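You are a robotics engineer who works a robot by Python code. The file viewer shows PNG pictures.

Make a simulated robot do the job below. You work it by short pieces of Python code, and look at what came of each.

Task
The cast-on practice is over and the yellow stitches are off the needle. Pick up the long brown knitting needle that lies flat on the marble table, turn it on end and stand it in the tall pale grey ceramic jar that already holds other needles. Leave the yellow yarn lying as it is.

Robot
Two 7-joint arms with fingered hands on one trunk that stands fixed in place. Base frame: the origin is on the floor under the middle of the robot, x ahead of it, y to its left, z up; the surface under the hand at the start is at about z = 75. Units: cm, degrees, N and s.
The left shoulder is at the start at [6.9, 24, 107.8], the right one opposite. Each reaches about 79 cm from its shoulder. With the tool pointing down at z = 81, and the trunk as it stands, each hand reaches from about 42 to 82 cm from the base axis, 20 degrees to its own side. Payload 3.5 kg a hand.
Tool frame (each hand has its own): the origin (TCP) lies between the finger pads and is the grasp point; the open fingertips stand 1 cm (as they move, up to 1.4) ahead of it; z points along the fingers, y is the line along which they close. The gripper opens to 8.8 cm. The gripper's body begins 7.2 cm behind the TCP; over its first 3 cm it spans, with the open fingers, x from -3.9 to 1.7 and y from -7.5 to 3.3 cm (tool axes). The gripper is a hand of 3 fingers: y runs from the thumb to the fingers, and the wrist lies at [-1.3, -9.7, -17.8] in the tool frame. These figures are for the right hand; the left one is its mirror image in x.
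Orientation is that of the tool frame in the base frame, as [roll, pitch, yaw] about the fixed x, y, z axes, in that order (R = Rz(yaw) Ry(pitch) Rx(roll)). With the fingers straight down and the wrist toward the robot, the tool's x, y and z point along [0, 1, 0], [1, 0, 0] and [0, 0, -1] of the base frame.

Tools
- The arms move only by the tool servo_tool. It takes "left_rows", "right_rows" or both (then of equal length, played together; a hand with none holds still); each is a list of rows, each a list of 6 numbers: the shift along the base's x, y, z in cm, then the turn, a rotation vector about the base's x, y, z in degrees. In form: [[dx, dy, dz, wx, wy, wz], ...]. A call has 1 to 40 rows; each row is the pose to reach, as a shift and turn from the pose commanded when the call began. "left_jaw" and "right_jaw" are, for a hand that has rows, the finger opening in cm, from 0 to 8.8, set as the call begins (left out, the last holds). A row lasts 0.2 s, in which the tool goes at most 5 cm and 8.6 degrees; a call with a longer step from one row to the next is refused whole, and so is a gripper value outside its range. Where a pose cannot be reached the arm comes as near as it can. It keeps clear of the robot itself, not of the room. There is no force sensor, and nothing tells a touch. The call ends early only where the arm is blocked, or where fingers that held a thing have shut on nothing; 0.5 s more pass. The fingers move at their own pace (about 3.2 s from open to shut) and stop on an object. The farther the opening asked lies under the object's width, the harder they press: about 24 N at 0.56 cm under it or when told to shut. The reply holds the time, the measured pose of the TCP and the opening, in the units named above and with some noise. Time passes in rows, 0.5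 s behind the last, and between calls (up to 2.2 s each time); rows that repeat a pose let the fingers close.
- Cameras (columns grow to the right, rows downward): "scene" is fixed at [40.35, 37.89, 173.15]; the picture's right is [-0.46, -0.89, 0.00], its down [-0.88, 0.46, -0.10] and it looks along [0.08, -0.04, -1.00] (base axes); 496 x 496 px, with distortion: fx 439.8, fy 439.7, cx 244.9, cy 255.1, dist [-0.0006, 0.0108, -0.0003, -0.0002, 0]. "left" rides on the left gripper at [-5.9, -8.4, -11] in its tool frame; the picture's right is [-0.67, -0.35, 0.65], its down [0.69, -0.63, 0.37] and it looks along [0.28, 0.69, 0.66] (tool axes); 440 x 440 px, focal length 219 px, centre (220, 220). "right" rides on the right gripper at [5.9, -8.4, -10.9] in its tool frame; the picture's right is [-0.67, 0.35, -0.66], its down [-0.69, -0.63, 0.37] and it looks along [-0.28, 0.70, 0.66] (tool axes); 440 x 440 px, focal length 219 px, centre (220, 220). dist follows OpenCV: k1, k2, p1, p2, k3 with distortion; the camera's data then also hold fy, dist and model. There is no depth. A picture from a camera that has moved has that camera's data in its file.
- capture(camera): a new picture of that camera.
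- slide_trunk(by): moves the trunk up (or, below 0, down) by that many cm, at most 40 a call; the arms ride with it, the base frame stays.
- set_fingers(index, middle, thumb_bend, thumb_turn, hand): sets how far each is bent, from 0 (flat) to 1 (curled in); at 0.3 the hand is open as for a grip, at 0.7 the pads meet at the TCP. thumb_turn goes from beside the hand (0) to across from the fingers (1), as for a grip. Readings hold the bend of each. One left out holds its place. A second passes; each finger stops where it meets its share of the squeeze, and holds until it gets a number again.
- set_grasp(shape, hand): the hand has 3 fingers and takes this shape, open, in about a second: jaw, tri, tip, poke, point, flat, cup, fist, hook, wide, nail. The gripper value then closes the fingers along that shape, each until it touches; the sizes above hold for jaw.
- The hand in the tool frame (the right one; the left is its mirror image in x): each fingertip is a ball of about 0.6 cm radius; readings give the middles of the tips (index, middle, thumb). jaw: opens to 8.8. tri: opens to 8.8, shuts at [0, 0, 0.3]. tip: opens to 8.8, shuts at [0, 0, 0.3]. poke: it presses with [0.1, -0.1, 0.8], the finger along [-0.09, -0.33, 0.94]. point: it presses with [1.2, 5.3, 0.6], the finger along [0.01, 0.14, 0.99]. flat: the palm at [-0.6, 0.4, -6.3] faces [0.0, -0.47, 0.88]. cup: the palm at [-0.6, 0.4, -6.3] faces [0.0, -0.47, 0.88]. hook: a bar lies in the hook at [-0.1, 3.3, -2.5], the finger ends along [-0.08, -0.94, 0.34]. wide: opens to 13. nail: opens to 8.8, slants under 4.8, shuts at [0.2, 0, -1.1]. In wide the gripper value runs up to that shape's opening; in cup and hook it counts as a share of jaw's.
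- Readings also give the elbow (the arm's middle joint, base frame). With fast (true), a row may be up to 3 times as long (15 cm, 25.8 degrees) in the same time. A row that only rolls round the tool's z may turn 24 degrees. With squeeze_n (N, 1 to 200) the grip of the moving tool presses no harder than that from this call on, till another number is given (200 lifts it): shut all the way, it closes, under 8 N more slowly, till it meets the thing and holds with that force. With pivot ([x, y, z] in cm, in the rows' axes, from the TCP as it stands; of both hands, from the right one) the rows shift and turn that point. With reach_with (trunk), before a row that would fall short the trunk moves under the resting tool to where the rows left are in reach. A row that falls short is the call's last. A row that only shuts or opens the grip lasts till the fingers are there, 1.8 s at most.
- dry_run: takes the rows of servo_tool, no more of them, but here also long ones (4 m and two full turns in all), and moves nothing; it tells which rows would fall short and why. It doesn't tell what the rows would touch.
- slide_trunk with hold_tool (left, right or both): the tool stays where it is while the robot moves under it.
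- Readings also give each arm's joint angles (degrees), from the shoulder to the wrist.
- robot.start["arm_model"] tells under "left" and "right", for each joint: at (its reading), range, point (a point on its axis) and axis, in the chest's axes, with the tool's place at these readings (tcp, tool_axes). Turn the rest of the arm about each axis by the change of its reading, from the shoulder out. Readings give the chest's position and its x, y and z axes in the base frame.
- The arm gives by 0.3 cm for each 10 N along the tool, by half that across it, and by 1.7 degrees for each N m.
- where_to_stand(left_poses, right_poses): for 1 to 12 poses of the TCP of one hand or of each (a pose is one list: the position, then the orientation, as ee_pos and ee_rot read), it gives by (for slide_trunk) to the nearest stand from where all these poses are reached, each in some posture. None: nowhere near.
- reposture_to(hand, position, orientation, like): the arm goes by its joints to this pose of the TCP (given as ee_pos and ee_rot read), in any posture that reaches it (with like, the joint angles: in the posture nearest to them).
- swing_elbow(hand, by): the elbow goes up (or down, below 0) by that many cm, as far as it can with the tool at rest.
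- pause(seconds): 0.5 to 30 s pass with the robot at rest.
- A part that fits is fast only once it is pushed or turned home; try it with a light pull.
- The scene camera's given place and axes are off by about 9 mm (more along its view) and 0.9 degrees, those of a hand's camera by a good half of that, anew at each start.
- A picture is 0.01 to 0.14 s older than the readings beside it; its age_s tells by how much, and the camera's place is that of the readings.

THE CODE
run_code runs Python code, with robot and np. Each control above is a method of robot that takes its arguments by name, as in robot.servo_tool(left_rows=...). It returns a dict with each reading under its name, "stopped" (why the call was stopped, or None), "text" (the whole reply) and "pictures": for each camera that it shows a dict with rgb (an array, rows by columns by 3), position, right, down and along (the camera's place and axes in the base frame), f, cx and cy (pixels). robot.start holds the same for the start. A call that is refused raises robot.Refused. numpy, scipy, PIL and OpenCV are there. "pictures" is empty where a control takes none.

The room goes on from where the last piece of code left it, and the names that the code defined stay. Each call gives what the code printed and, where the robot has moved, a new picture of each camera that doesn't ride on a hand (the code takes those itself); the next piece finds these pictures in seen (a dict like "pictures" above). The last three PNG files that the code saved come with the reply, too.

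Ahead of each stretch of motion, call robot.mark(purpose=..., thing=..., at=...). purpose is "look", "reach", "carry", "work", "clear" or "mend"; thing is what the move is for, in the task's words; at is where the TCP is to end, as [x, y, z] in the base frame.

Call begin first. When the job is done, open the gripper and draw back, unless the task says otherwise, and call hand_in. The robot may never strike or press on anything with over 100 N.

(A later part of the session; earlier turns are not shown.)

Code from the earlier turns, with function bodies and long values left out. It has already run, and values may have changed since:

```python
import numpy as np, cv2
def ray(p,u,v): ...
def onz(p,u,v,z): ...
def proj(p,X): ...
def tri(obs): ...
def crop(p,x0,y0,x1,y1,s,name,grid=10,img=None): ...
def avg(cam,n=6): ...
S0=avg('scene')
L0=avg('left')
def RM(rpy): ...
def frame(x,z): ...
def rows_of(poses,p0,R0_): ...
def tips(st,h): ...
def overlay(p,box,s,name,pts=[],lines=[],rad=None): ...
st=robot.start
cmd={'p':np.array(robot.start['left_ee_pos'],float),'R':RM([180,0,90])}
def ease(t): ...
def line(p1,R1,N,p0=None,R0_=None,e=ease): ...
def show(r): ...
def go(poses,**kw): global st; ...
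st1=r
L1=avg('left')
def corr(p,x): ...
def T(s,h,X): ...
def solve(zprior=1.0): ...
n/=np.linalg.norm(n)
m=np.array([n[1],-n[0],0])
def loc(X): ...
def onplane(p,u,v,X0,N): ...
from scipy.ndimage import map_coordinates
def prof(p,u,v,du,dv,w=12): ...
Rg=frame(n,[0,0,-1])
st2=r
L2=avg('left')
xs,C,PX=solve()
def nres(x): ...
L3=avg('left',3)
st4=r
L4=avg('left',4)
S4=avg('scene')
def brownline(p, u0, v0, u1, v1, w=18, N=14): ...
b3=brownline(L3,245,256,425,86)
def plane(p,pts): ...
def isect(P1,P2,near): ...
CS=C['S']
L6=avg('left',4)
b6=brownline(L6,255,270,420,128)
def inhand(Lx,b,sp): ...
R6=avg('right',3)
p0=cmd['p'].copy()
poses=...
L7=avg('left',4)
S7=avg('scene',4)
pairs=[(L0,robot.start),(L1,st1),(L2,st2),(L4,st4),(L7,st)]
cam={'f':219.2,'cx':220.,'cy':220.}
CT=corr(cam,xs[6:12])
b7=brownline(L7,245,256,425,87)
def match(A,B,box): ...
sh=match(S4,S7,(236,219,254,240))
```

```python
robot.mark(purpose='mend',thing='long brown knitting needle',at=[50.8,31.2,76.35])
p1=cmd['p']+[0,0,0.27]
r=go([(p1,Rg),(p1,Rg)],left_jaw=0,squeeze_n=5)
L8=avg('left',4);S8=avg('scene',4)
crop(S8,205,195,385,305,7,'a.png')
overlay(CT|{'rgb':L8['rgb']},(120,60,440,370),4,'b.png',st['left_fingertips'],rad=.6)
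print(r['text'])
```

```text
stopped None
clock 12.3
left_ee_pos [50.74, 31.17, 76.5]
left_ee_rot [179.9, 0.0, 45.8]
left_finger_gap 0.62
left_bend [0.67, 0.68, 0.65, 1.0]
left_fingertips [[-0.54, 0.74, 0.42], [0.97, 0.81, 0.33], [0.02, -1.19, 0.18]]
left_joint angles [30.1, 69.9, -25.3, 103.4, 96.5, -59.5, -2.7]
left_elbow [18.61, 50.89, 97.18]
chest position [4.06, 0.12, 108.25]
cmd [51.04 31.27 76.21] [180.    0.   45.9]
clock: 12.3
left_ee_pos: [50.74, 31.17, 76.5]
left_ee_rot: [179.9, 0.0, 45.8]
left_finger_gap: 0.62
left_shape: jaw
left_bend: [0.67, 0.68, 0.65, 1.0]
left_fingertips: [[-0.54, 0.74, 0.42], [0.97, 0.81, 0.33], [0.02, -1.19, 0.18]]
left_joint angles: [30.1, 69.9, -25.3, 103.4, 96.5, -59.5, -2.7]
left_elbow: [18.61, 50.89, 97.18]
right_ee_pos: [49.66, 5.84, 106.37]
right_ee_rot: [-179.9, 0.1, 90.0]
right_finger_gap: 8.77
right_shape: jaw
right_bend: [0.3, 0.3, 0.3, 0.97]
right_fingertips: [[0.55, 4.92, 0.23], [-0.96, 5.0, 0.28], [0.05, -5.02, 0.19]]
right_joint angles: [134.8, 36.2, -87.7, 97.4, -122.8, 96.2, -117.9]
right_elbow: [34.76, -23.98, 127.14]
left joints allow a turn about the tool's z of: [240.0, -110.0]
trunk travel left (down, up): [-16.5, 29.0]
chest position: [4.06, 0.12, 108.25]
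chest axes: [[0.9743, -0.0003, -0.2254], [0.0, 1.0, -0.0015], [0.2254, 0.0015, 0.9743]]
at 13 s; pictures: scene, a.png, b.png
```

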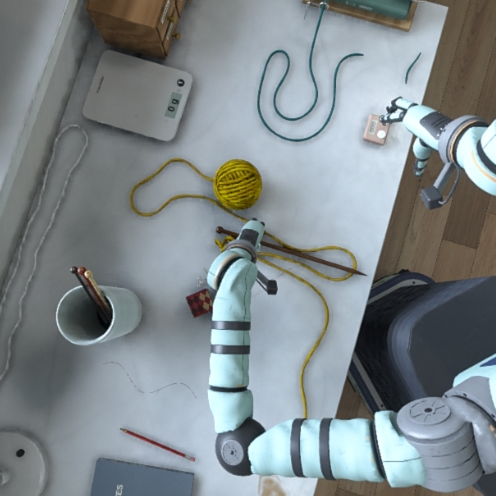

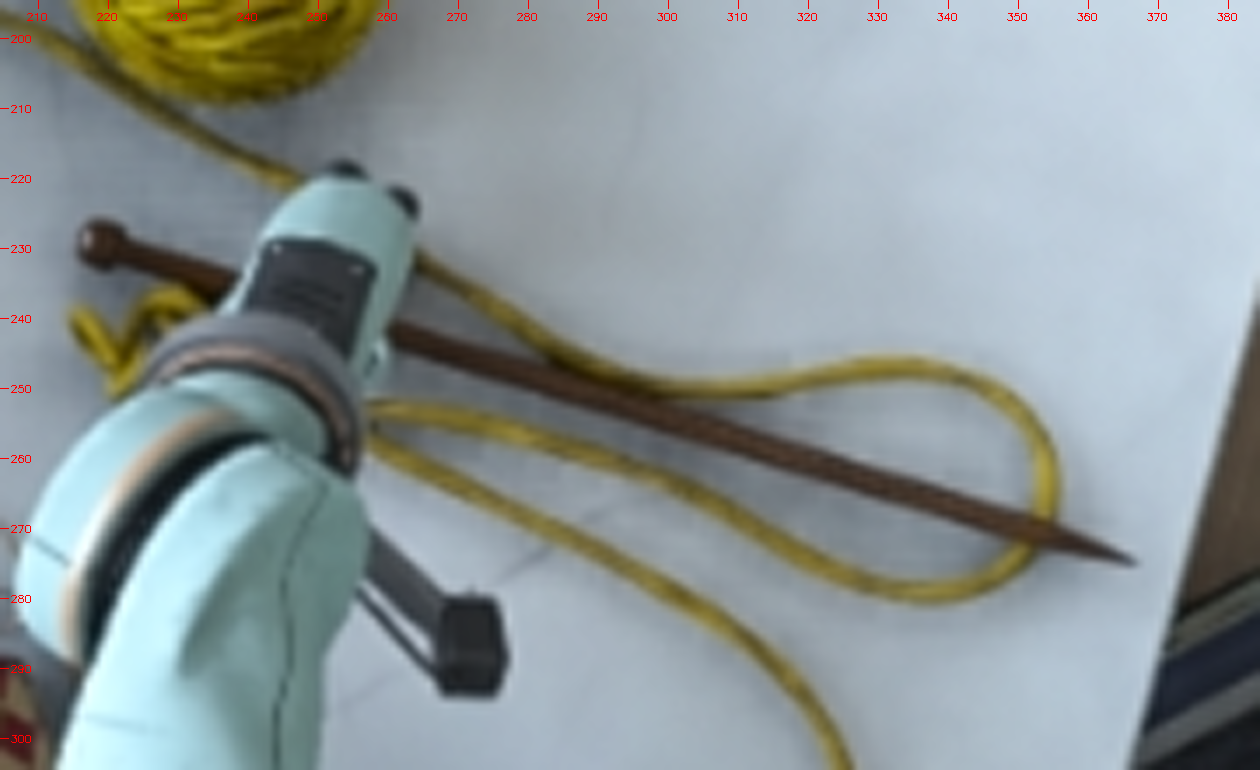

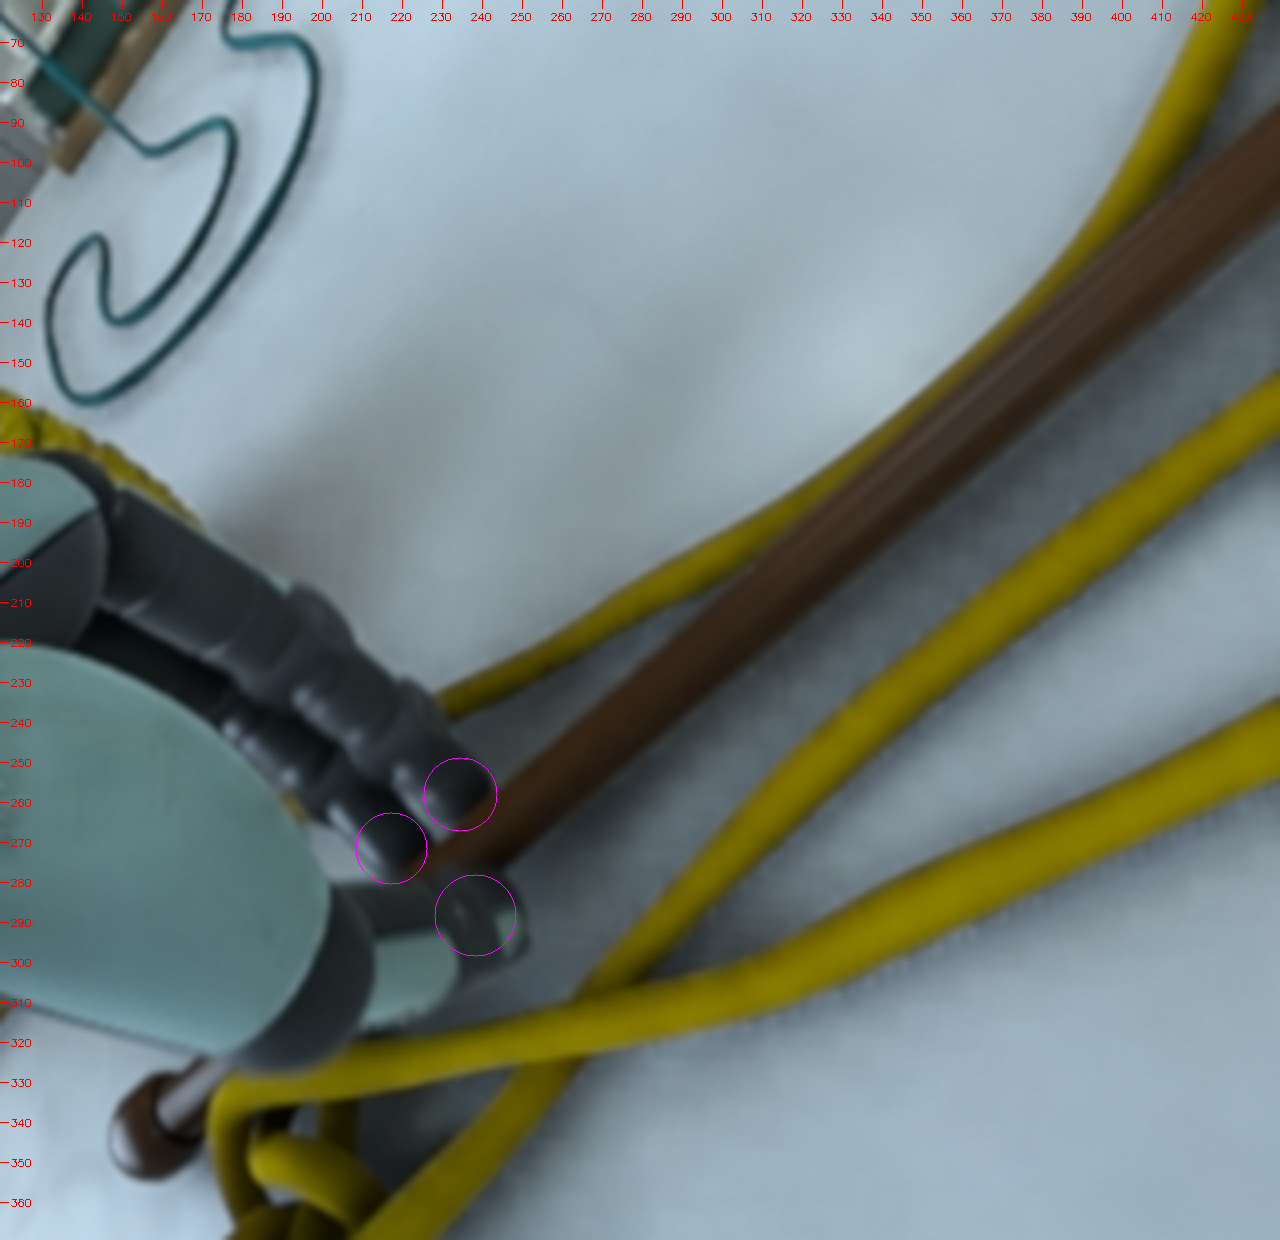

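```python
def brown2(p,u0,v0,u1,v1,w=18,N=14):
    d=np.array([u1-u0,v1-v0],float);d/=np.linalg.norm(d);q=np.array([-d[1],d[0]]);out=[]
    im=p['rgb'].astype(float)
    for s in np.linspace(0,1,N):
        u,v=u0+(u1-u0)*s,v0+(v1-v0)*s;t=np.arange(-w,w+.01,.25)
        a=map_coordinates(im[...,1],[v+t*q[1],u+t*q[0]],order=3,mode='nearest');gr=np.gradient(np.log(a+5))
        l=np.argmin(np.where(t<-3,gr,0));r=np.argmax(np.where(t>3,gr,0));c=(t[l]+t[r])/2
        out.append((u+c*q[0],v+c*q[1],t[r]-t[l]))
    return np.array(out)
b8=brown2(L8,252,260,428,107,w=13);print(b8.round(1))
def rep(b):
    ok=abs(b[:,2]-(16.3+(b[:,0]-250)*4.8/180))<1.2
    o,N=plane(CT,b[ok,:2]);f=np.array(st['left_fingertips']);y=(f[:2,1].mean()+f[2,1])/2
    print(ok.sum(),'y',y,'z',(o@N-N[1]*y)/N[2]+.14,'dz/dx',-N[0]/N[2])
rep(b8)
inhand(L8,b8[[0,1,2,3,12,13]],[(219.2,229.5),(367,275)])
crop(L8,180,220,280,320,10,'a.png')
```

```text
[[252.4 260.5  15.8]
 [265.9 248.7  15.2]
 [279.7 237.1  16.2]
 [293.1 225.3  16. ]
 [306.9 213.8  18.2]
 [320.4 202.   17.2]
 [333.9 190.1  19. ]
 [346.1 176.9  24. ]
 [359.7 165.2  24.2]
 [373.5 153.7  25. ]
 [387.7 142.7  17.5]
 [401.1 130.7  24. ]
 [414.5 118.9  24.8]
 [429.6 108.8  20.8]]
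6 y -0.20749999999999996 z 0.6102641578093332 dz/dx -0.025470688140288585
[-1.5  -0.87  0.54] [-7.89 -1.05  0.69] [-19.89  -1.38   0.97] [-32.38  -1.73   1.26] -1.3414824293036027
tool [-0.01 -0.24  0.54] [0.9994 0.0265 0.0235]
at 13 s; pictures: a.png
```

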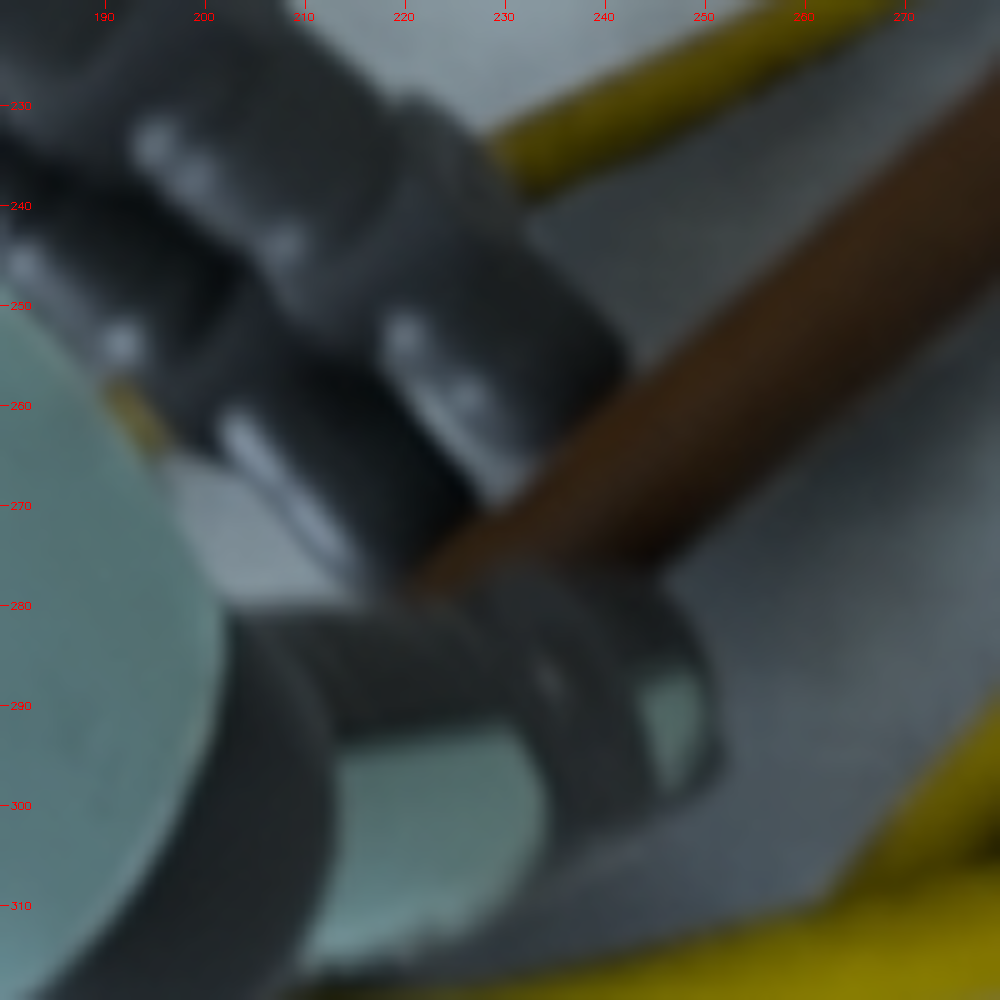

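```python
robot.mark(purpose='carry',thing='long brown knitting needle',at=[50.9,31.1,78.0])
p0=cmd['p'].copy()
r=go([(p0+[0,0,.4]+.05*m,Rg),(p0+[0,0,1.0]+.15*m,Rg),(p0+[0,0,1.6]+.25*m,Rg)])
L9=avg('left',4);S9=avg('scene',4)
crop(S9,205,195,385,305,7,'a.png')
overlay(CT|{'rgb':L9['rgb']},(120,60,440,370),4,'b.png',st['left_fingertips'],rad=.6)
b9=brown2(L9,252,260,428,110,w=16);print(b9.round(1));rep(b9)
```

```text
stopped stopped in row 3 (left hand): the held thing left the tool; the commanded pose is now the measured one
clock 14.7
left_ee_pos [51.09, 31.16, 78.04]
left_ee_rot [180.0, 0.0, 45.8]
left_finger_gap 0.01
left_bend [0.7, 0.71, 0.7, 1.0]
left_fingertips [[-0.57, 0.29, 0.45], [0.88, 0.32, 0.31], [0.03, -0.56, 0.3]]
left_joint angles [31.4, 71.3, -25.1, 104.6, 97.9, -60.8, -0.8]
left_elbow [18.65, 50.87, 98.29]
chest position [4.07, 0.13, 108.25]
cmd [51.22 31.1  77.81] [180.    0.   45.9]
clock: 14.7
left_ee_pos: [51.09, 31.16, 78.04]
left_ee_rot: [180.0, 0.0, 45.8]
left_finger_gap: 0.01
left_shape: jaw
left_bend: [0.7, 0.71, 0.7, 1.0]
left_fingertips: [[-0.57, 0.29, 0.45], [0.88, 0.32, 0.31], [0.03, -0.56, 0.3]]
left_joint angles: [31.4, 71.3, -25.1, 104.6, 97.9, -60.8, -0.8]
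left_elbow: [18.65, 50.87, 98.29]
right_ee_pos: [49.66, 5.86, 106.36]
right_ee_rot: [-179.9, 0.1, 90.0]
right_finger_gap: 8.77
right_shape: jaw
right_bend: [0.3, 0.3, 0.3, 0.97]
right_fingertips: [[0.55, 4.92, 0.23], [-0.96, 5.0, 0.28], [0.05, -5.02, 0.19]]
right_joint angles: [134.8, 36.2, -87.7, 97.4, -122.8, 96.2, -117.9]
right_elbow: [34.76, -23.98, 127.14]
left joints allow a turn about the tool's z of: [240.0, -110.0]
trunk travel left (down, up): [-16.3, 29.1]
chest position: [4.07, 0.13, 108.25]
chest axes: [[0.9743, -0.0004, -0.2254], [0.0, 1.0, -0.0016], [0.2254, 0.0016, 0.9743]]
stopped in row 3 (left hand): the held thing left the tool; the commanded pose is now the measured one
[[251.2 259.   25.5]
 [264.9 247.7  29. ]
 [279.8 237.8  23.8]
 [294.2 227.2  20.2]
 [307.7 215.7  13.2]
 [321.2 204.1  14.8]
 [336.3 194.4  17.5]
 [350.2 183.2  18. ]
 [363.7 171.7  18.5]
 [377.7 160.6  18.2]
 [391.  148.8  19.5]
 [403.5 136.1  15. ]
 [416.2 123.6  18. ]
 [424.8 106.3  16.2]]
4 y -0.12750000000000003 z 1.0825671775350028 dz/dx -0.03992767264225338
at 15 s; pictures: scene, a.png, b.png
```

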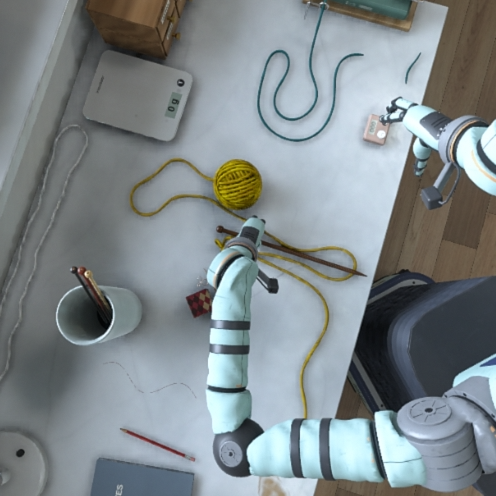

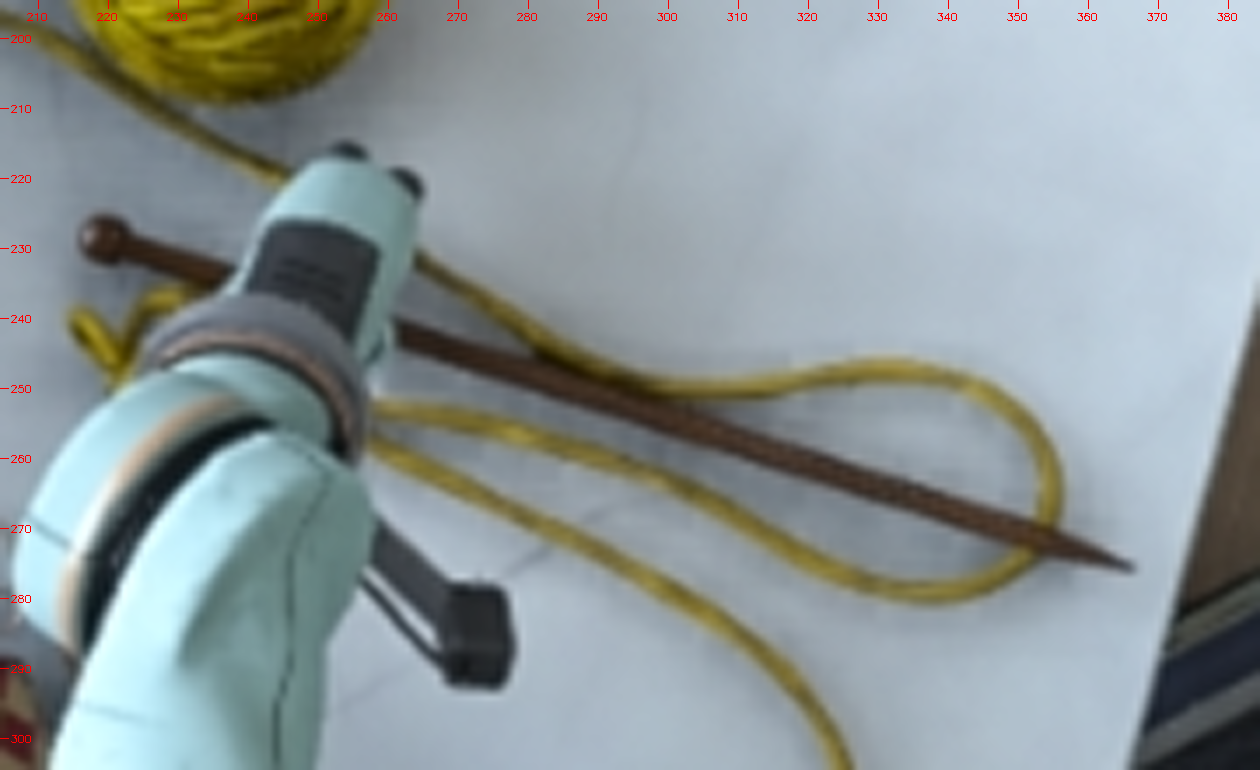

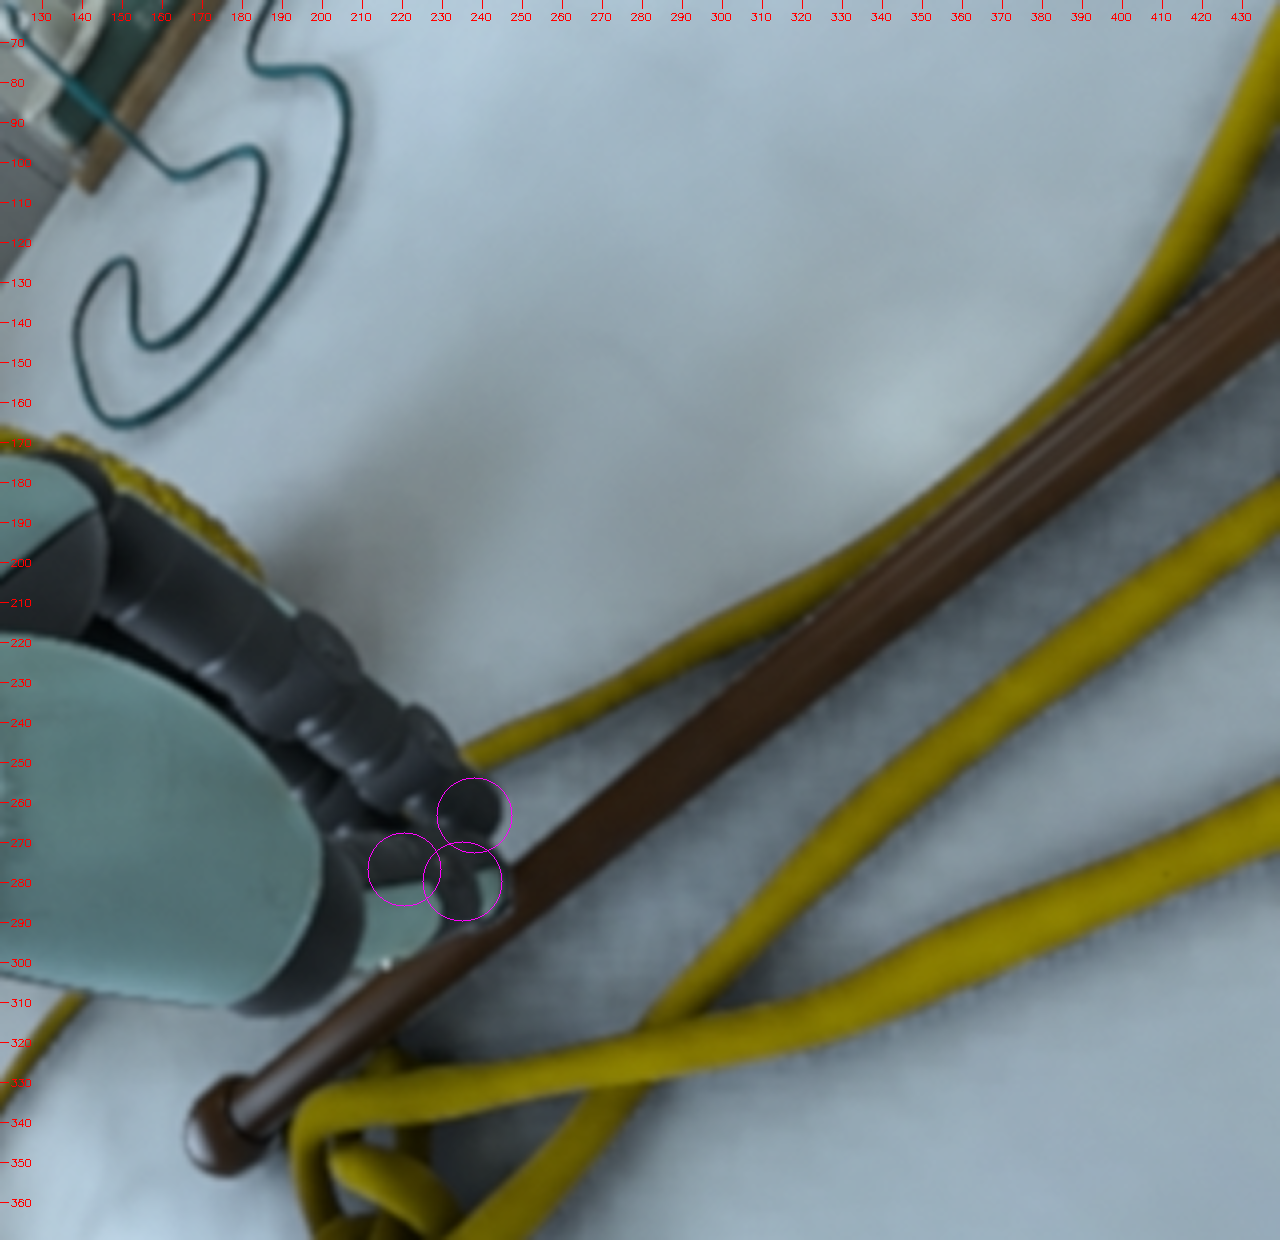

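```python
cmd['p']=np.array(st['left_ee_pos']);cmd['R']=RM(st['left_ee_rot'])
robot.mark(purpose='mend',thing='long brown knitting needle',at=[50.7,31.2,75.6])
r=robot.set_grasp(shape='nail',hand='left');st=r;print(r['text'])
La=avg('left',3)
overlay(CT|{'rgb':La['rgb']},(120,140,360,400),4,'a.png',st['left_fingertips'],rad=.6)
```

```text
clock: 15.6
left_ee_pos: [51.09, 31.16, 78.04]
left_ee_rot: [180.0, 0.0, 45.8]
left_finger_gap: 8.18
left_shape: nail
left_bend: [0.32, 0.92, 0.32, 0.98]
left_fingertips: [[-0.06, 4.71, 0.28], [0.79, -0.4, -3.79], [0.02, -4.77, 0.23]]
left_joint angles: [31.4, 71.3, -25.1, 104.6, 97.9, -60.8, -0.8]
left_elbow: [18.65, 50.87, 98.29]
right_ee_pos: [49.66, 5.85, 106.36]
right_ee_rot: [-179.9, 0.1, 90.0]
right_finger_gap: 8.77
right_shape: jaw
right_bend: [0.3, 0.3, 0.3, 0.97]
right_fingertips: [[0.55, 4.92, 0.23], [-0.96, 5.0, 0.28], [0.05, -5.02, 0.19]]
right_joint angles: [134.8, 36.2, -87.7, 97.4, -122.8, 96.2, -117.9]
right_elbow: [34.76, -23.98, 127.14]
trunk travel left (down, up): [-16.3, 29.1]
chest position: [4.07, 0.13, 108.25]
chest axes: [[0.9743, -0.0004, -0.2255], [0.0, 1.0, -0.0016], [0.2255, 0.0015, 0.9743]]
at 16 s; pictures: scene, a.png
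```

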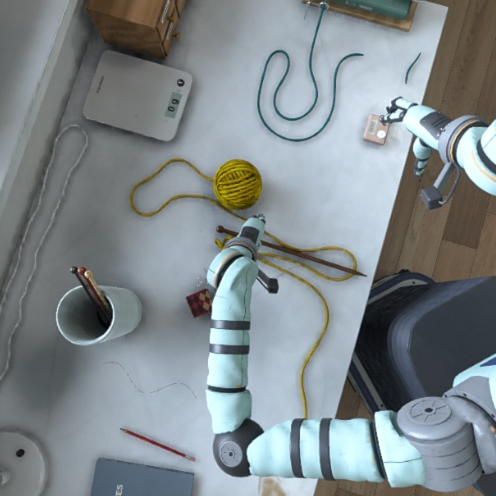

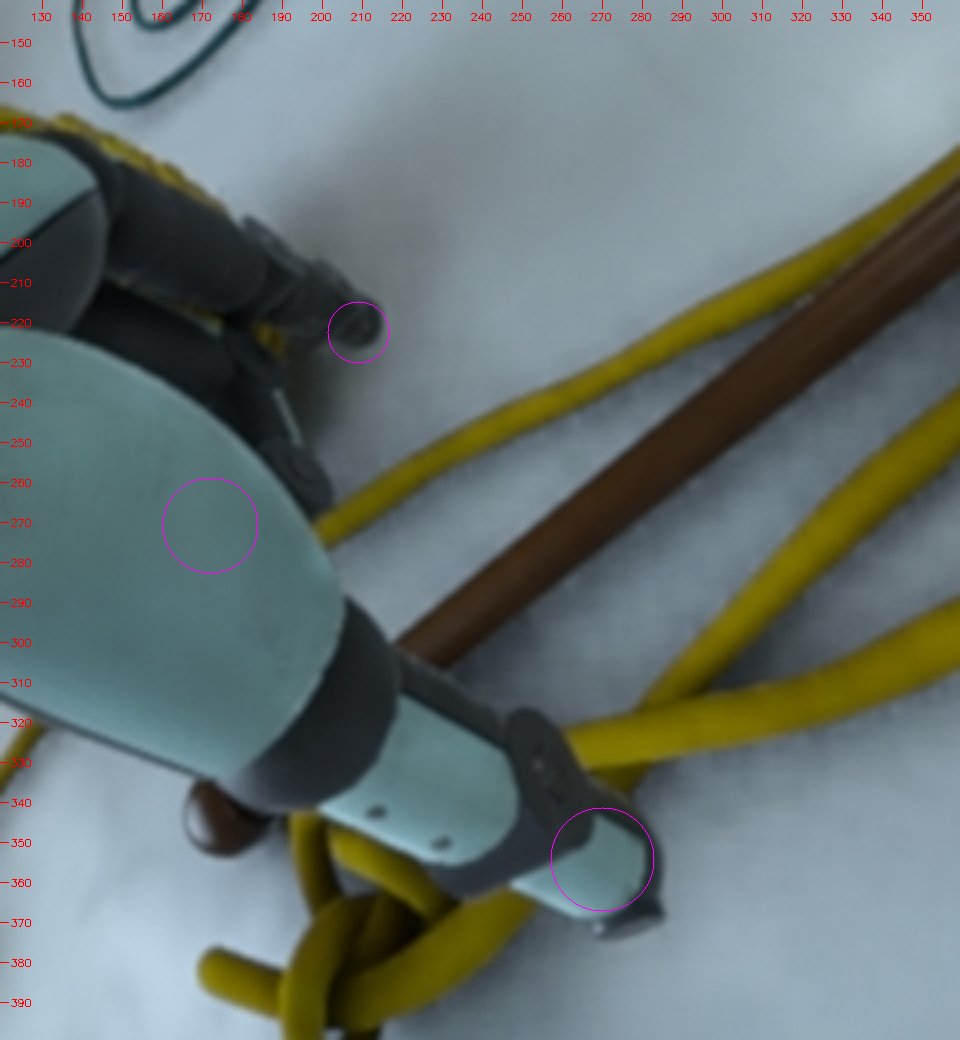

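```python
r=go([(cmd['p'],cmd['R'])],left_jaw=2.0)
La=avg('left',3);Sa=avg('scene',3)
overlay(CT|{'rgb':La['rgb']},(120,180,300,360),6,'a.png',st['left_fingertips'],rad=.6)
crop(Sa,205,195,385,305,7,'b.png')
ba=brown2(La,255,277,428,140,w=13);print(ba.round(1))
X,d=inhand(La,ba[[0,1,2,3,12,13]],[(219.6,228.6),(366.5,275.8)])
```

```text
stopped None
clock 17.9
left_ee_pos [51.09, 31.16, 78.03]
left_ee_rot [180.0, 0.0, 45.8]
left_finger_gap 1.97
left_bend [0.72, 0.93, 0.5, 1.0]
left_fingertips [[-0.14, 1.51, -1.09], [0.68, -0.33, -3.95], [-0.12, -1.73, -1.15]]
left_joint angles [31.4, 71.3, -25.1, 104.6, 97.9, -60.8, -0.8]
left_elbow [18.65, 50.87, 98.29]
chest position [4.07, 0.13, 108.25]
cmd [51.09 31.16 78.04] [180.    0.   45.8]
[[255.9 278.2  14. ]
 [269.2 267.6  14.5]
 [282.5 257.1  15. ]
 [295.8 246.5  15.2]
 [308.9 235.7  15.8]
 [322.3 225.3  16. ]
 [335.5 214.6  16.5]
 [348.9 204.1  17.2]
 [361.9 193.3  17.5]
 [375.2 182.7  18. ]
 [388.6 172.3  18.2]
 [401.9 161.7  18.5]
 [415.2 151.1  19. ]
 [428.4 140.5  19.2]]
[-1.28 -0.69  0.77] [-7.67 -0.94  0.89] [-19.66  -1.42   1.11] [-32.15  -1.91   1.35] -1.0791071371788878
tool [-0.02 -0.39  1.86] [0.9991 0.0384 0.0188]
at 18 s; pictures: scene, a.png, b.png
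```

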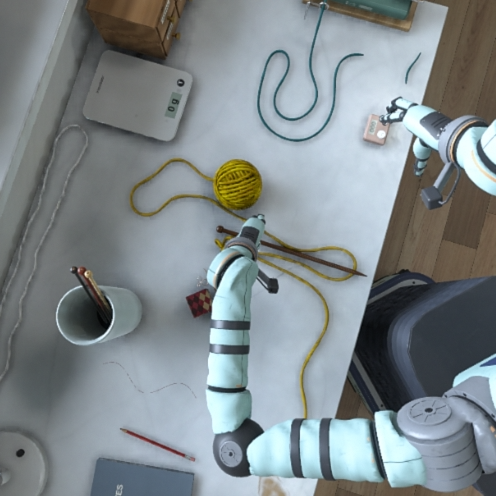

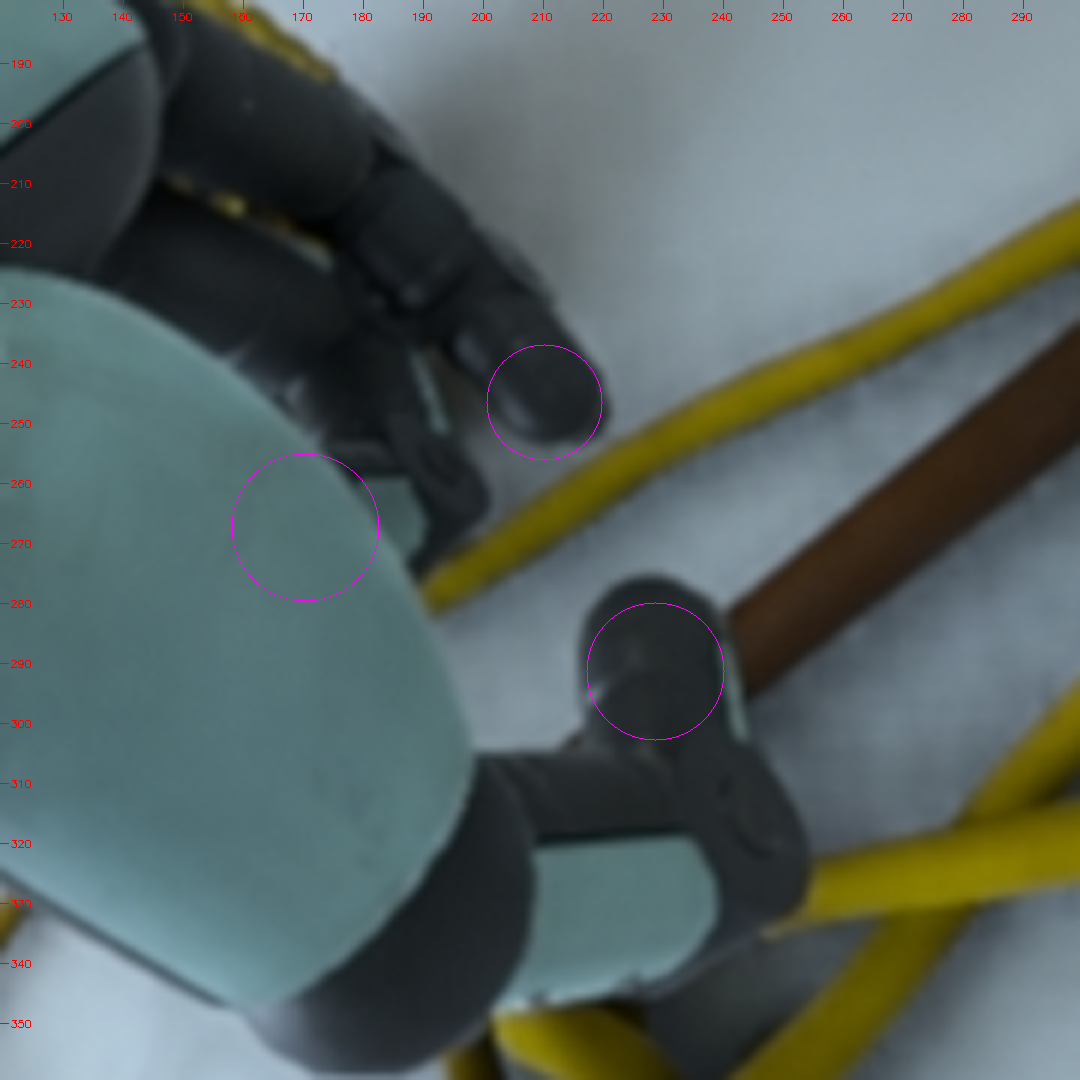

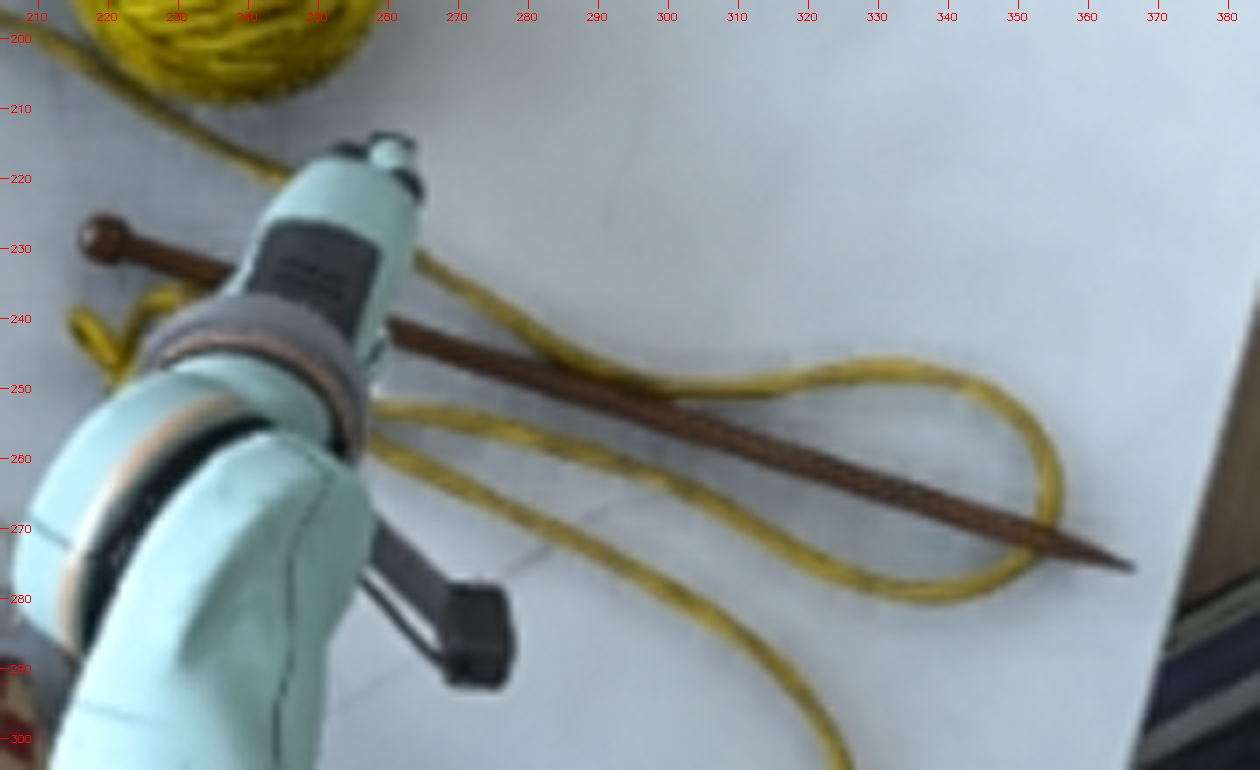

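```python
nn=np.r_[d[:2],0];nn/=np.linalg.norm(nn);mm=np.array([nn[1],-nn[0],0])
Rg2=frame(nn,[0,0,-1])
tgt=cmd['p']-0.28*mm-2.2*nn+[0,0,-2.7]
robot.mark(purpose='mend',thing='long brown knitting needle',at=tgt.round(1).tolist())
p0=cmd['p'].copy();dl=tgt-p0
poses=[(p0+dl*[a,a,b],Rg2) for a,b in [(.3,.1),(.7,.3),(.95,.6),(1,.88),(1,1)]]
r=go(poses)
Lb=avg('left',4);Sb=avg('scene',4)
overlay(CT|{'rgb':Lb['rgb']},(90,30,440,380),3,'a.png',st['left_fingertips'],rad=.6)
crop(Sb,205,195,385,305,7,'b.png')
```

```text
stopped None
clock 19.2
left_ee_pos [49.31, 29.69, 75.39]
left_ee_rot [180.0, 0.3, 43.4]
left_finger_gap 2.02
left_bend [0.71, 0.93, 0.5, 1.0]
left_fingertips [[-0.21, 1.68, -1.07], [0.75, -0.33, -3.88], [-0.09, -1.68, -1.07]]
left_joint angles [28.3, 69.5, -26.1, 106.5, 94.4, -58.3, -2.5]
left_elbow [17.8, 50.72, 96.55]
chest position [4.07, 0.13, 108.25]
cmd [49.3  29.85 75.34] [180.    0.   43.6]
at 19 s; pictures: scene, a.png, b.png
```

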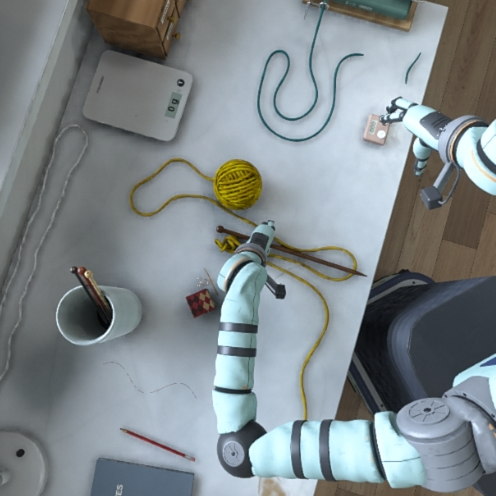

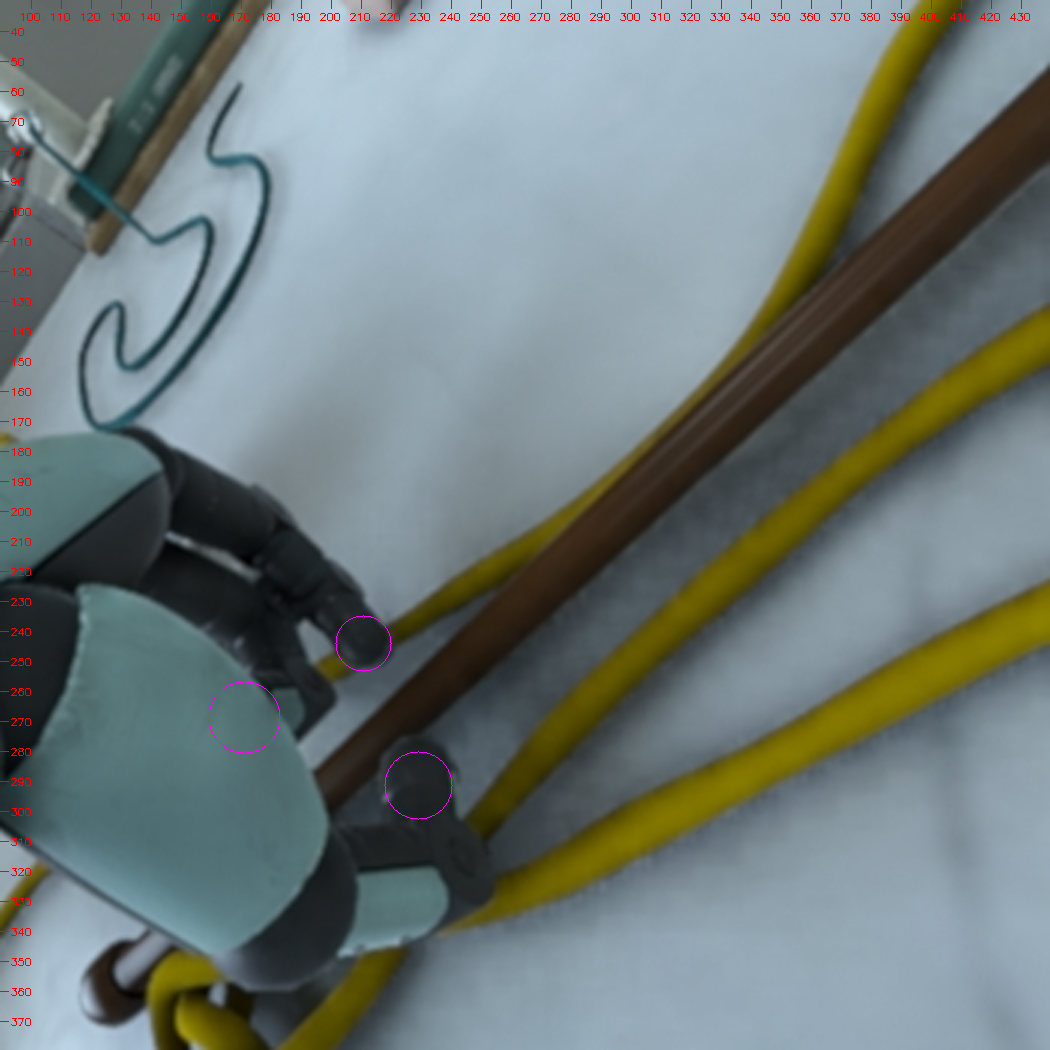

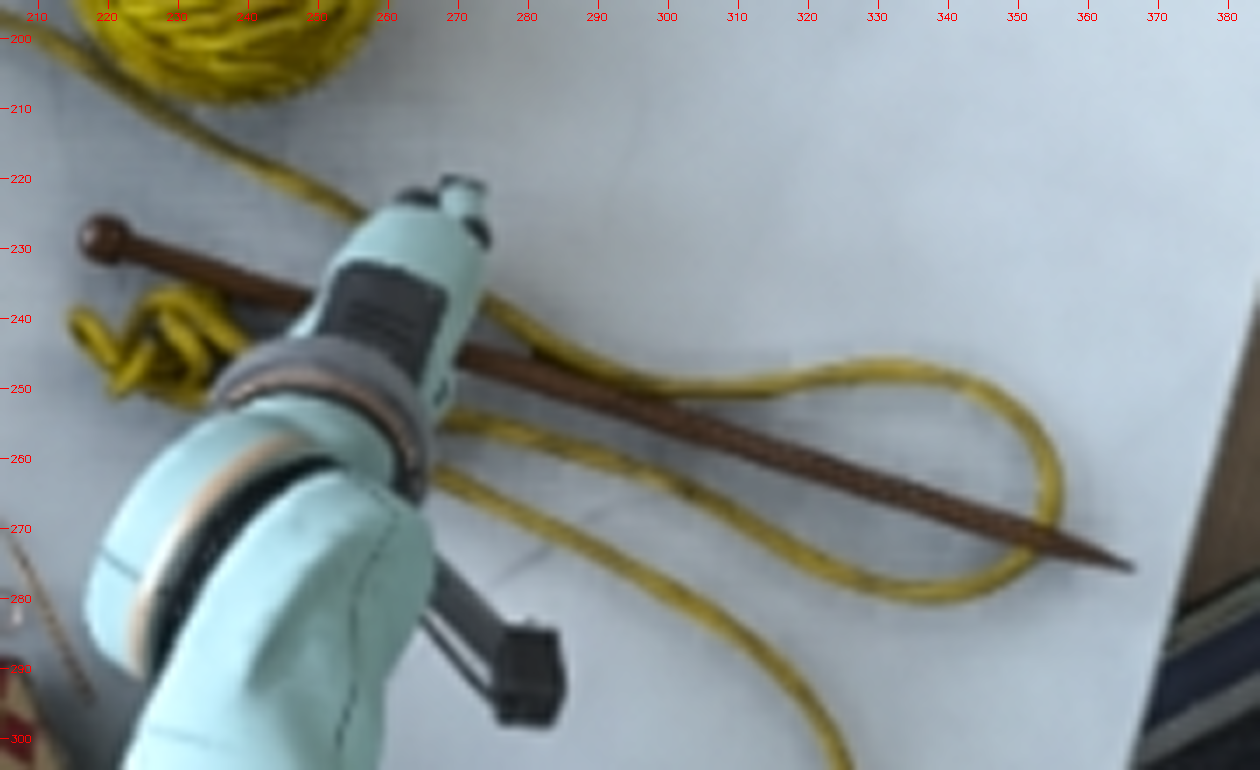

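```python
bb=brown2(Lb,232,261,428,80,w=15);print(bb.round(1))
sel=[0,1,2,10,11,12,13]
X,d=inhand(Lb,bb[sel],[(219.6,228.6),(366.5,275.8)])
o,N=plane(CT,bb[sel,:2]); print('z at y=0',(o@N)/N[2]+.14,'dz/dy',-N[1]/N[2],'dz/dx',-N[0]/N[2])
# lateral offset of the hand against the needle, relative to the pinched state (y=-0.21)
sh=match(S8,Sb,(241,225,259,245));print(sh)
def lat(P,sp):
    A,B=[onz(CS,*q,76.1) for q in sp];e=(A-B)/np.linalg.norm(A-B);return (P-A)@np.array([e[1],-e[0],0])
print(lat(onz(CS,250,235,88.4),[(219.2,229.5),(367,275)]),lat(onz(CS,250+sh[0],235+sh[1],87.35),[(219.6,228.6),(366.5,275.8)]))
crop(Lb,170,210,270,350,8,'a.png',img=np.clip((Lb['rgb']/255.)**.6*330,0,255).astype(np.uint8))
```

```text
[[232.2 261.2  15.5]
 [247.2 247.3  16.5]
 [260.6 231.5  21. ]
 [277.2 219.2  17.5]
 [292.1 205.   17.8]
 [307.  191.   18.5]
 [322.1 177.1  19. ]
 [337.1 163.1  19.2]
 [352.3 149.2  19.5]
 [366.1 133.9  23.8]
 [381.9 120.9  21.5]
 [397.1 107.   21.2]
 [412.   92.9  21.8]
 [427.1  79.   21.8]]
[-3.53 -0.79  0.89] [-9.92 -1.04  0.98] [-21.91  -1.51   1.16] [-34.4   -2.     1.34] -0.8406433574576674
tool [ 0.01 -0.23 -0.87] [ 0.9999 -0.004   0.0094]
z at y=0 -0.4196372800069066 dz/dy 1.3413523448995002 dz/dx 0.010891290849955593
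[10.125  3.75 ]
-0.7415967363507003 -0.8283631809586101
at 19 s; pictures: a.png
```

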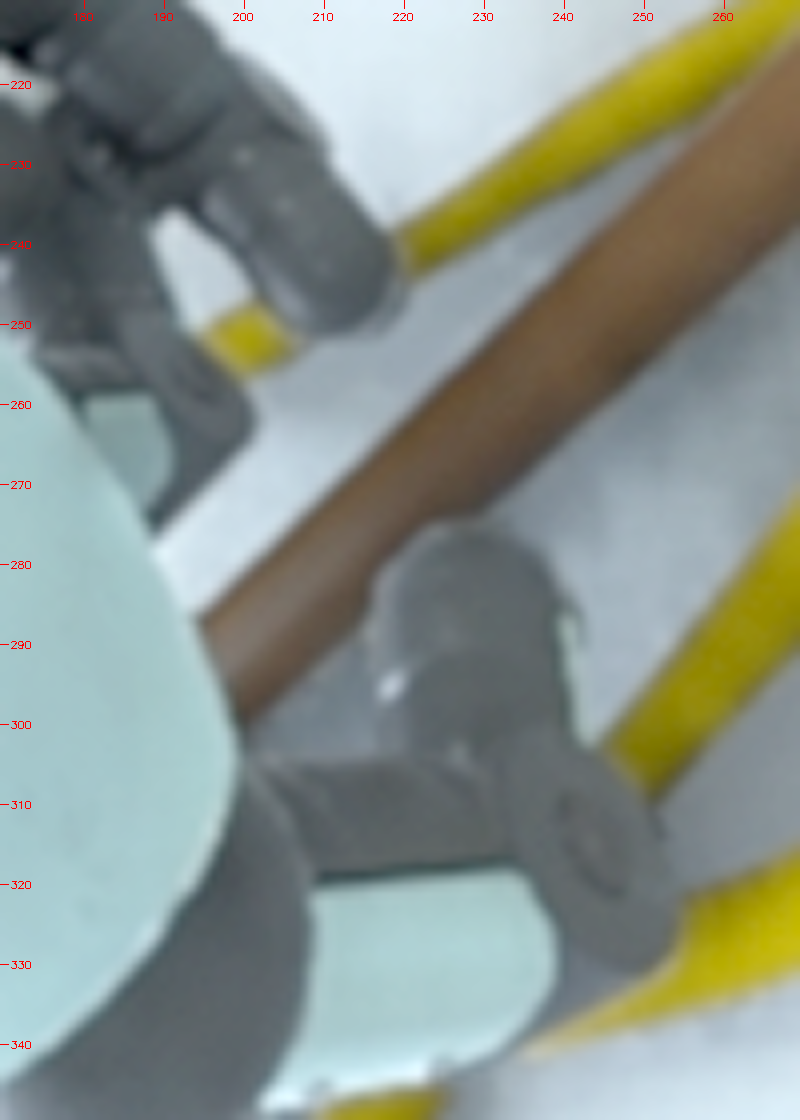

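```python
p1=cmd['p']+[0,0,-.25]-0.1*mm
robot.mark(purpose='mend',thing='long brown knitting needle',at=p1.round(1).tolist())
r=go([(p1,Rg2)]*4,left_jaw=0,squeeze_n=5)
def bright(p): return np.clip((p['rgb']/255.)**.6*330,0,255).astype(np.uint8)
Lc=avg('left',4);Sc=avg('scene',4)
overlay(CT|{'rgb':Lc['rgb']},(90,30,440,380),3,'a.png',st['left_fingertips'],rad=.6)
crop(Sc,205,195,385,305,7,'b.png')
crop(Lc,170,210,270,350,8,'c.png',img=bright(Lc))
```

```text
stopped None
clock 20.4
left_ee_pos [49.21, 29.82, 75.09]
left_ee_rot [-179.9, 0.2, 43.4]
left_finger_gap 0.67
left_bend [0.75, 0.95, 0.5, 1.0]
left_fingertips [[-0.35, 0.79, -1.09], [0.72, -0.34, -4.25], [-0.15, -1.14, -1.18]]
left_joint angles [27.9, 69.2, -26.1, 106.3, 94.1, -57.9, -2.9]
left_elbow [17.46, 50.63, 96.41]
chest position [4.07, 0.13, 108.25]
cmd [49.23 29.92 75.09] [180.    0.   43.6]
at 20 s; pictures: scene, a.png, b.png, c.png
```

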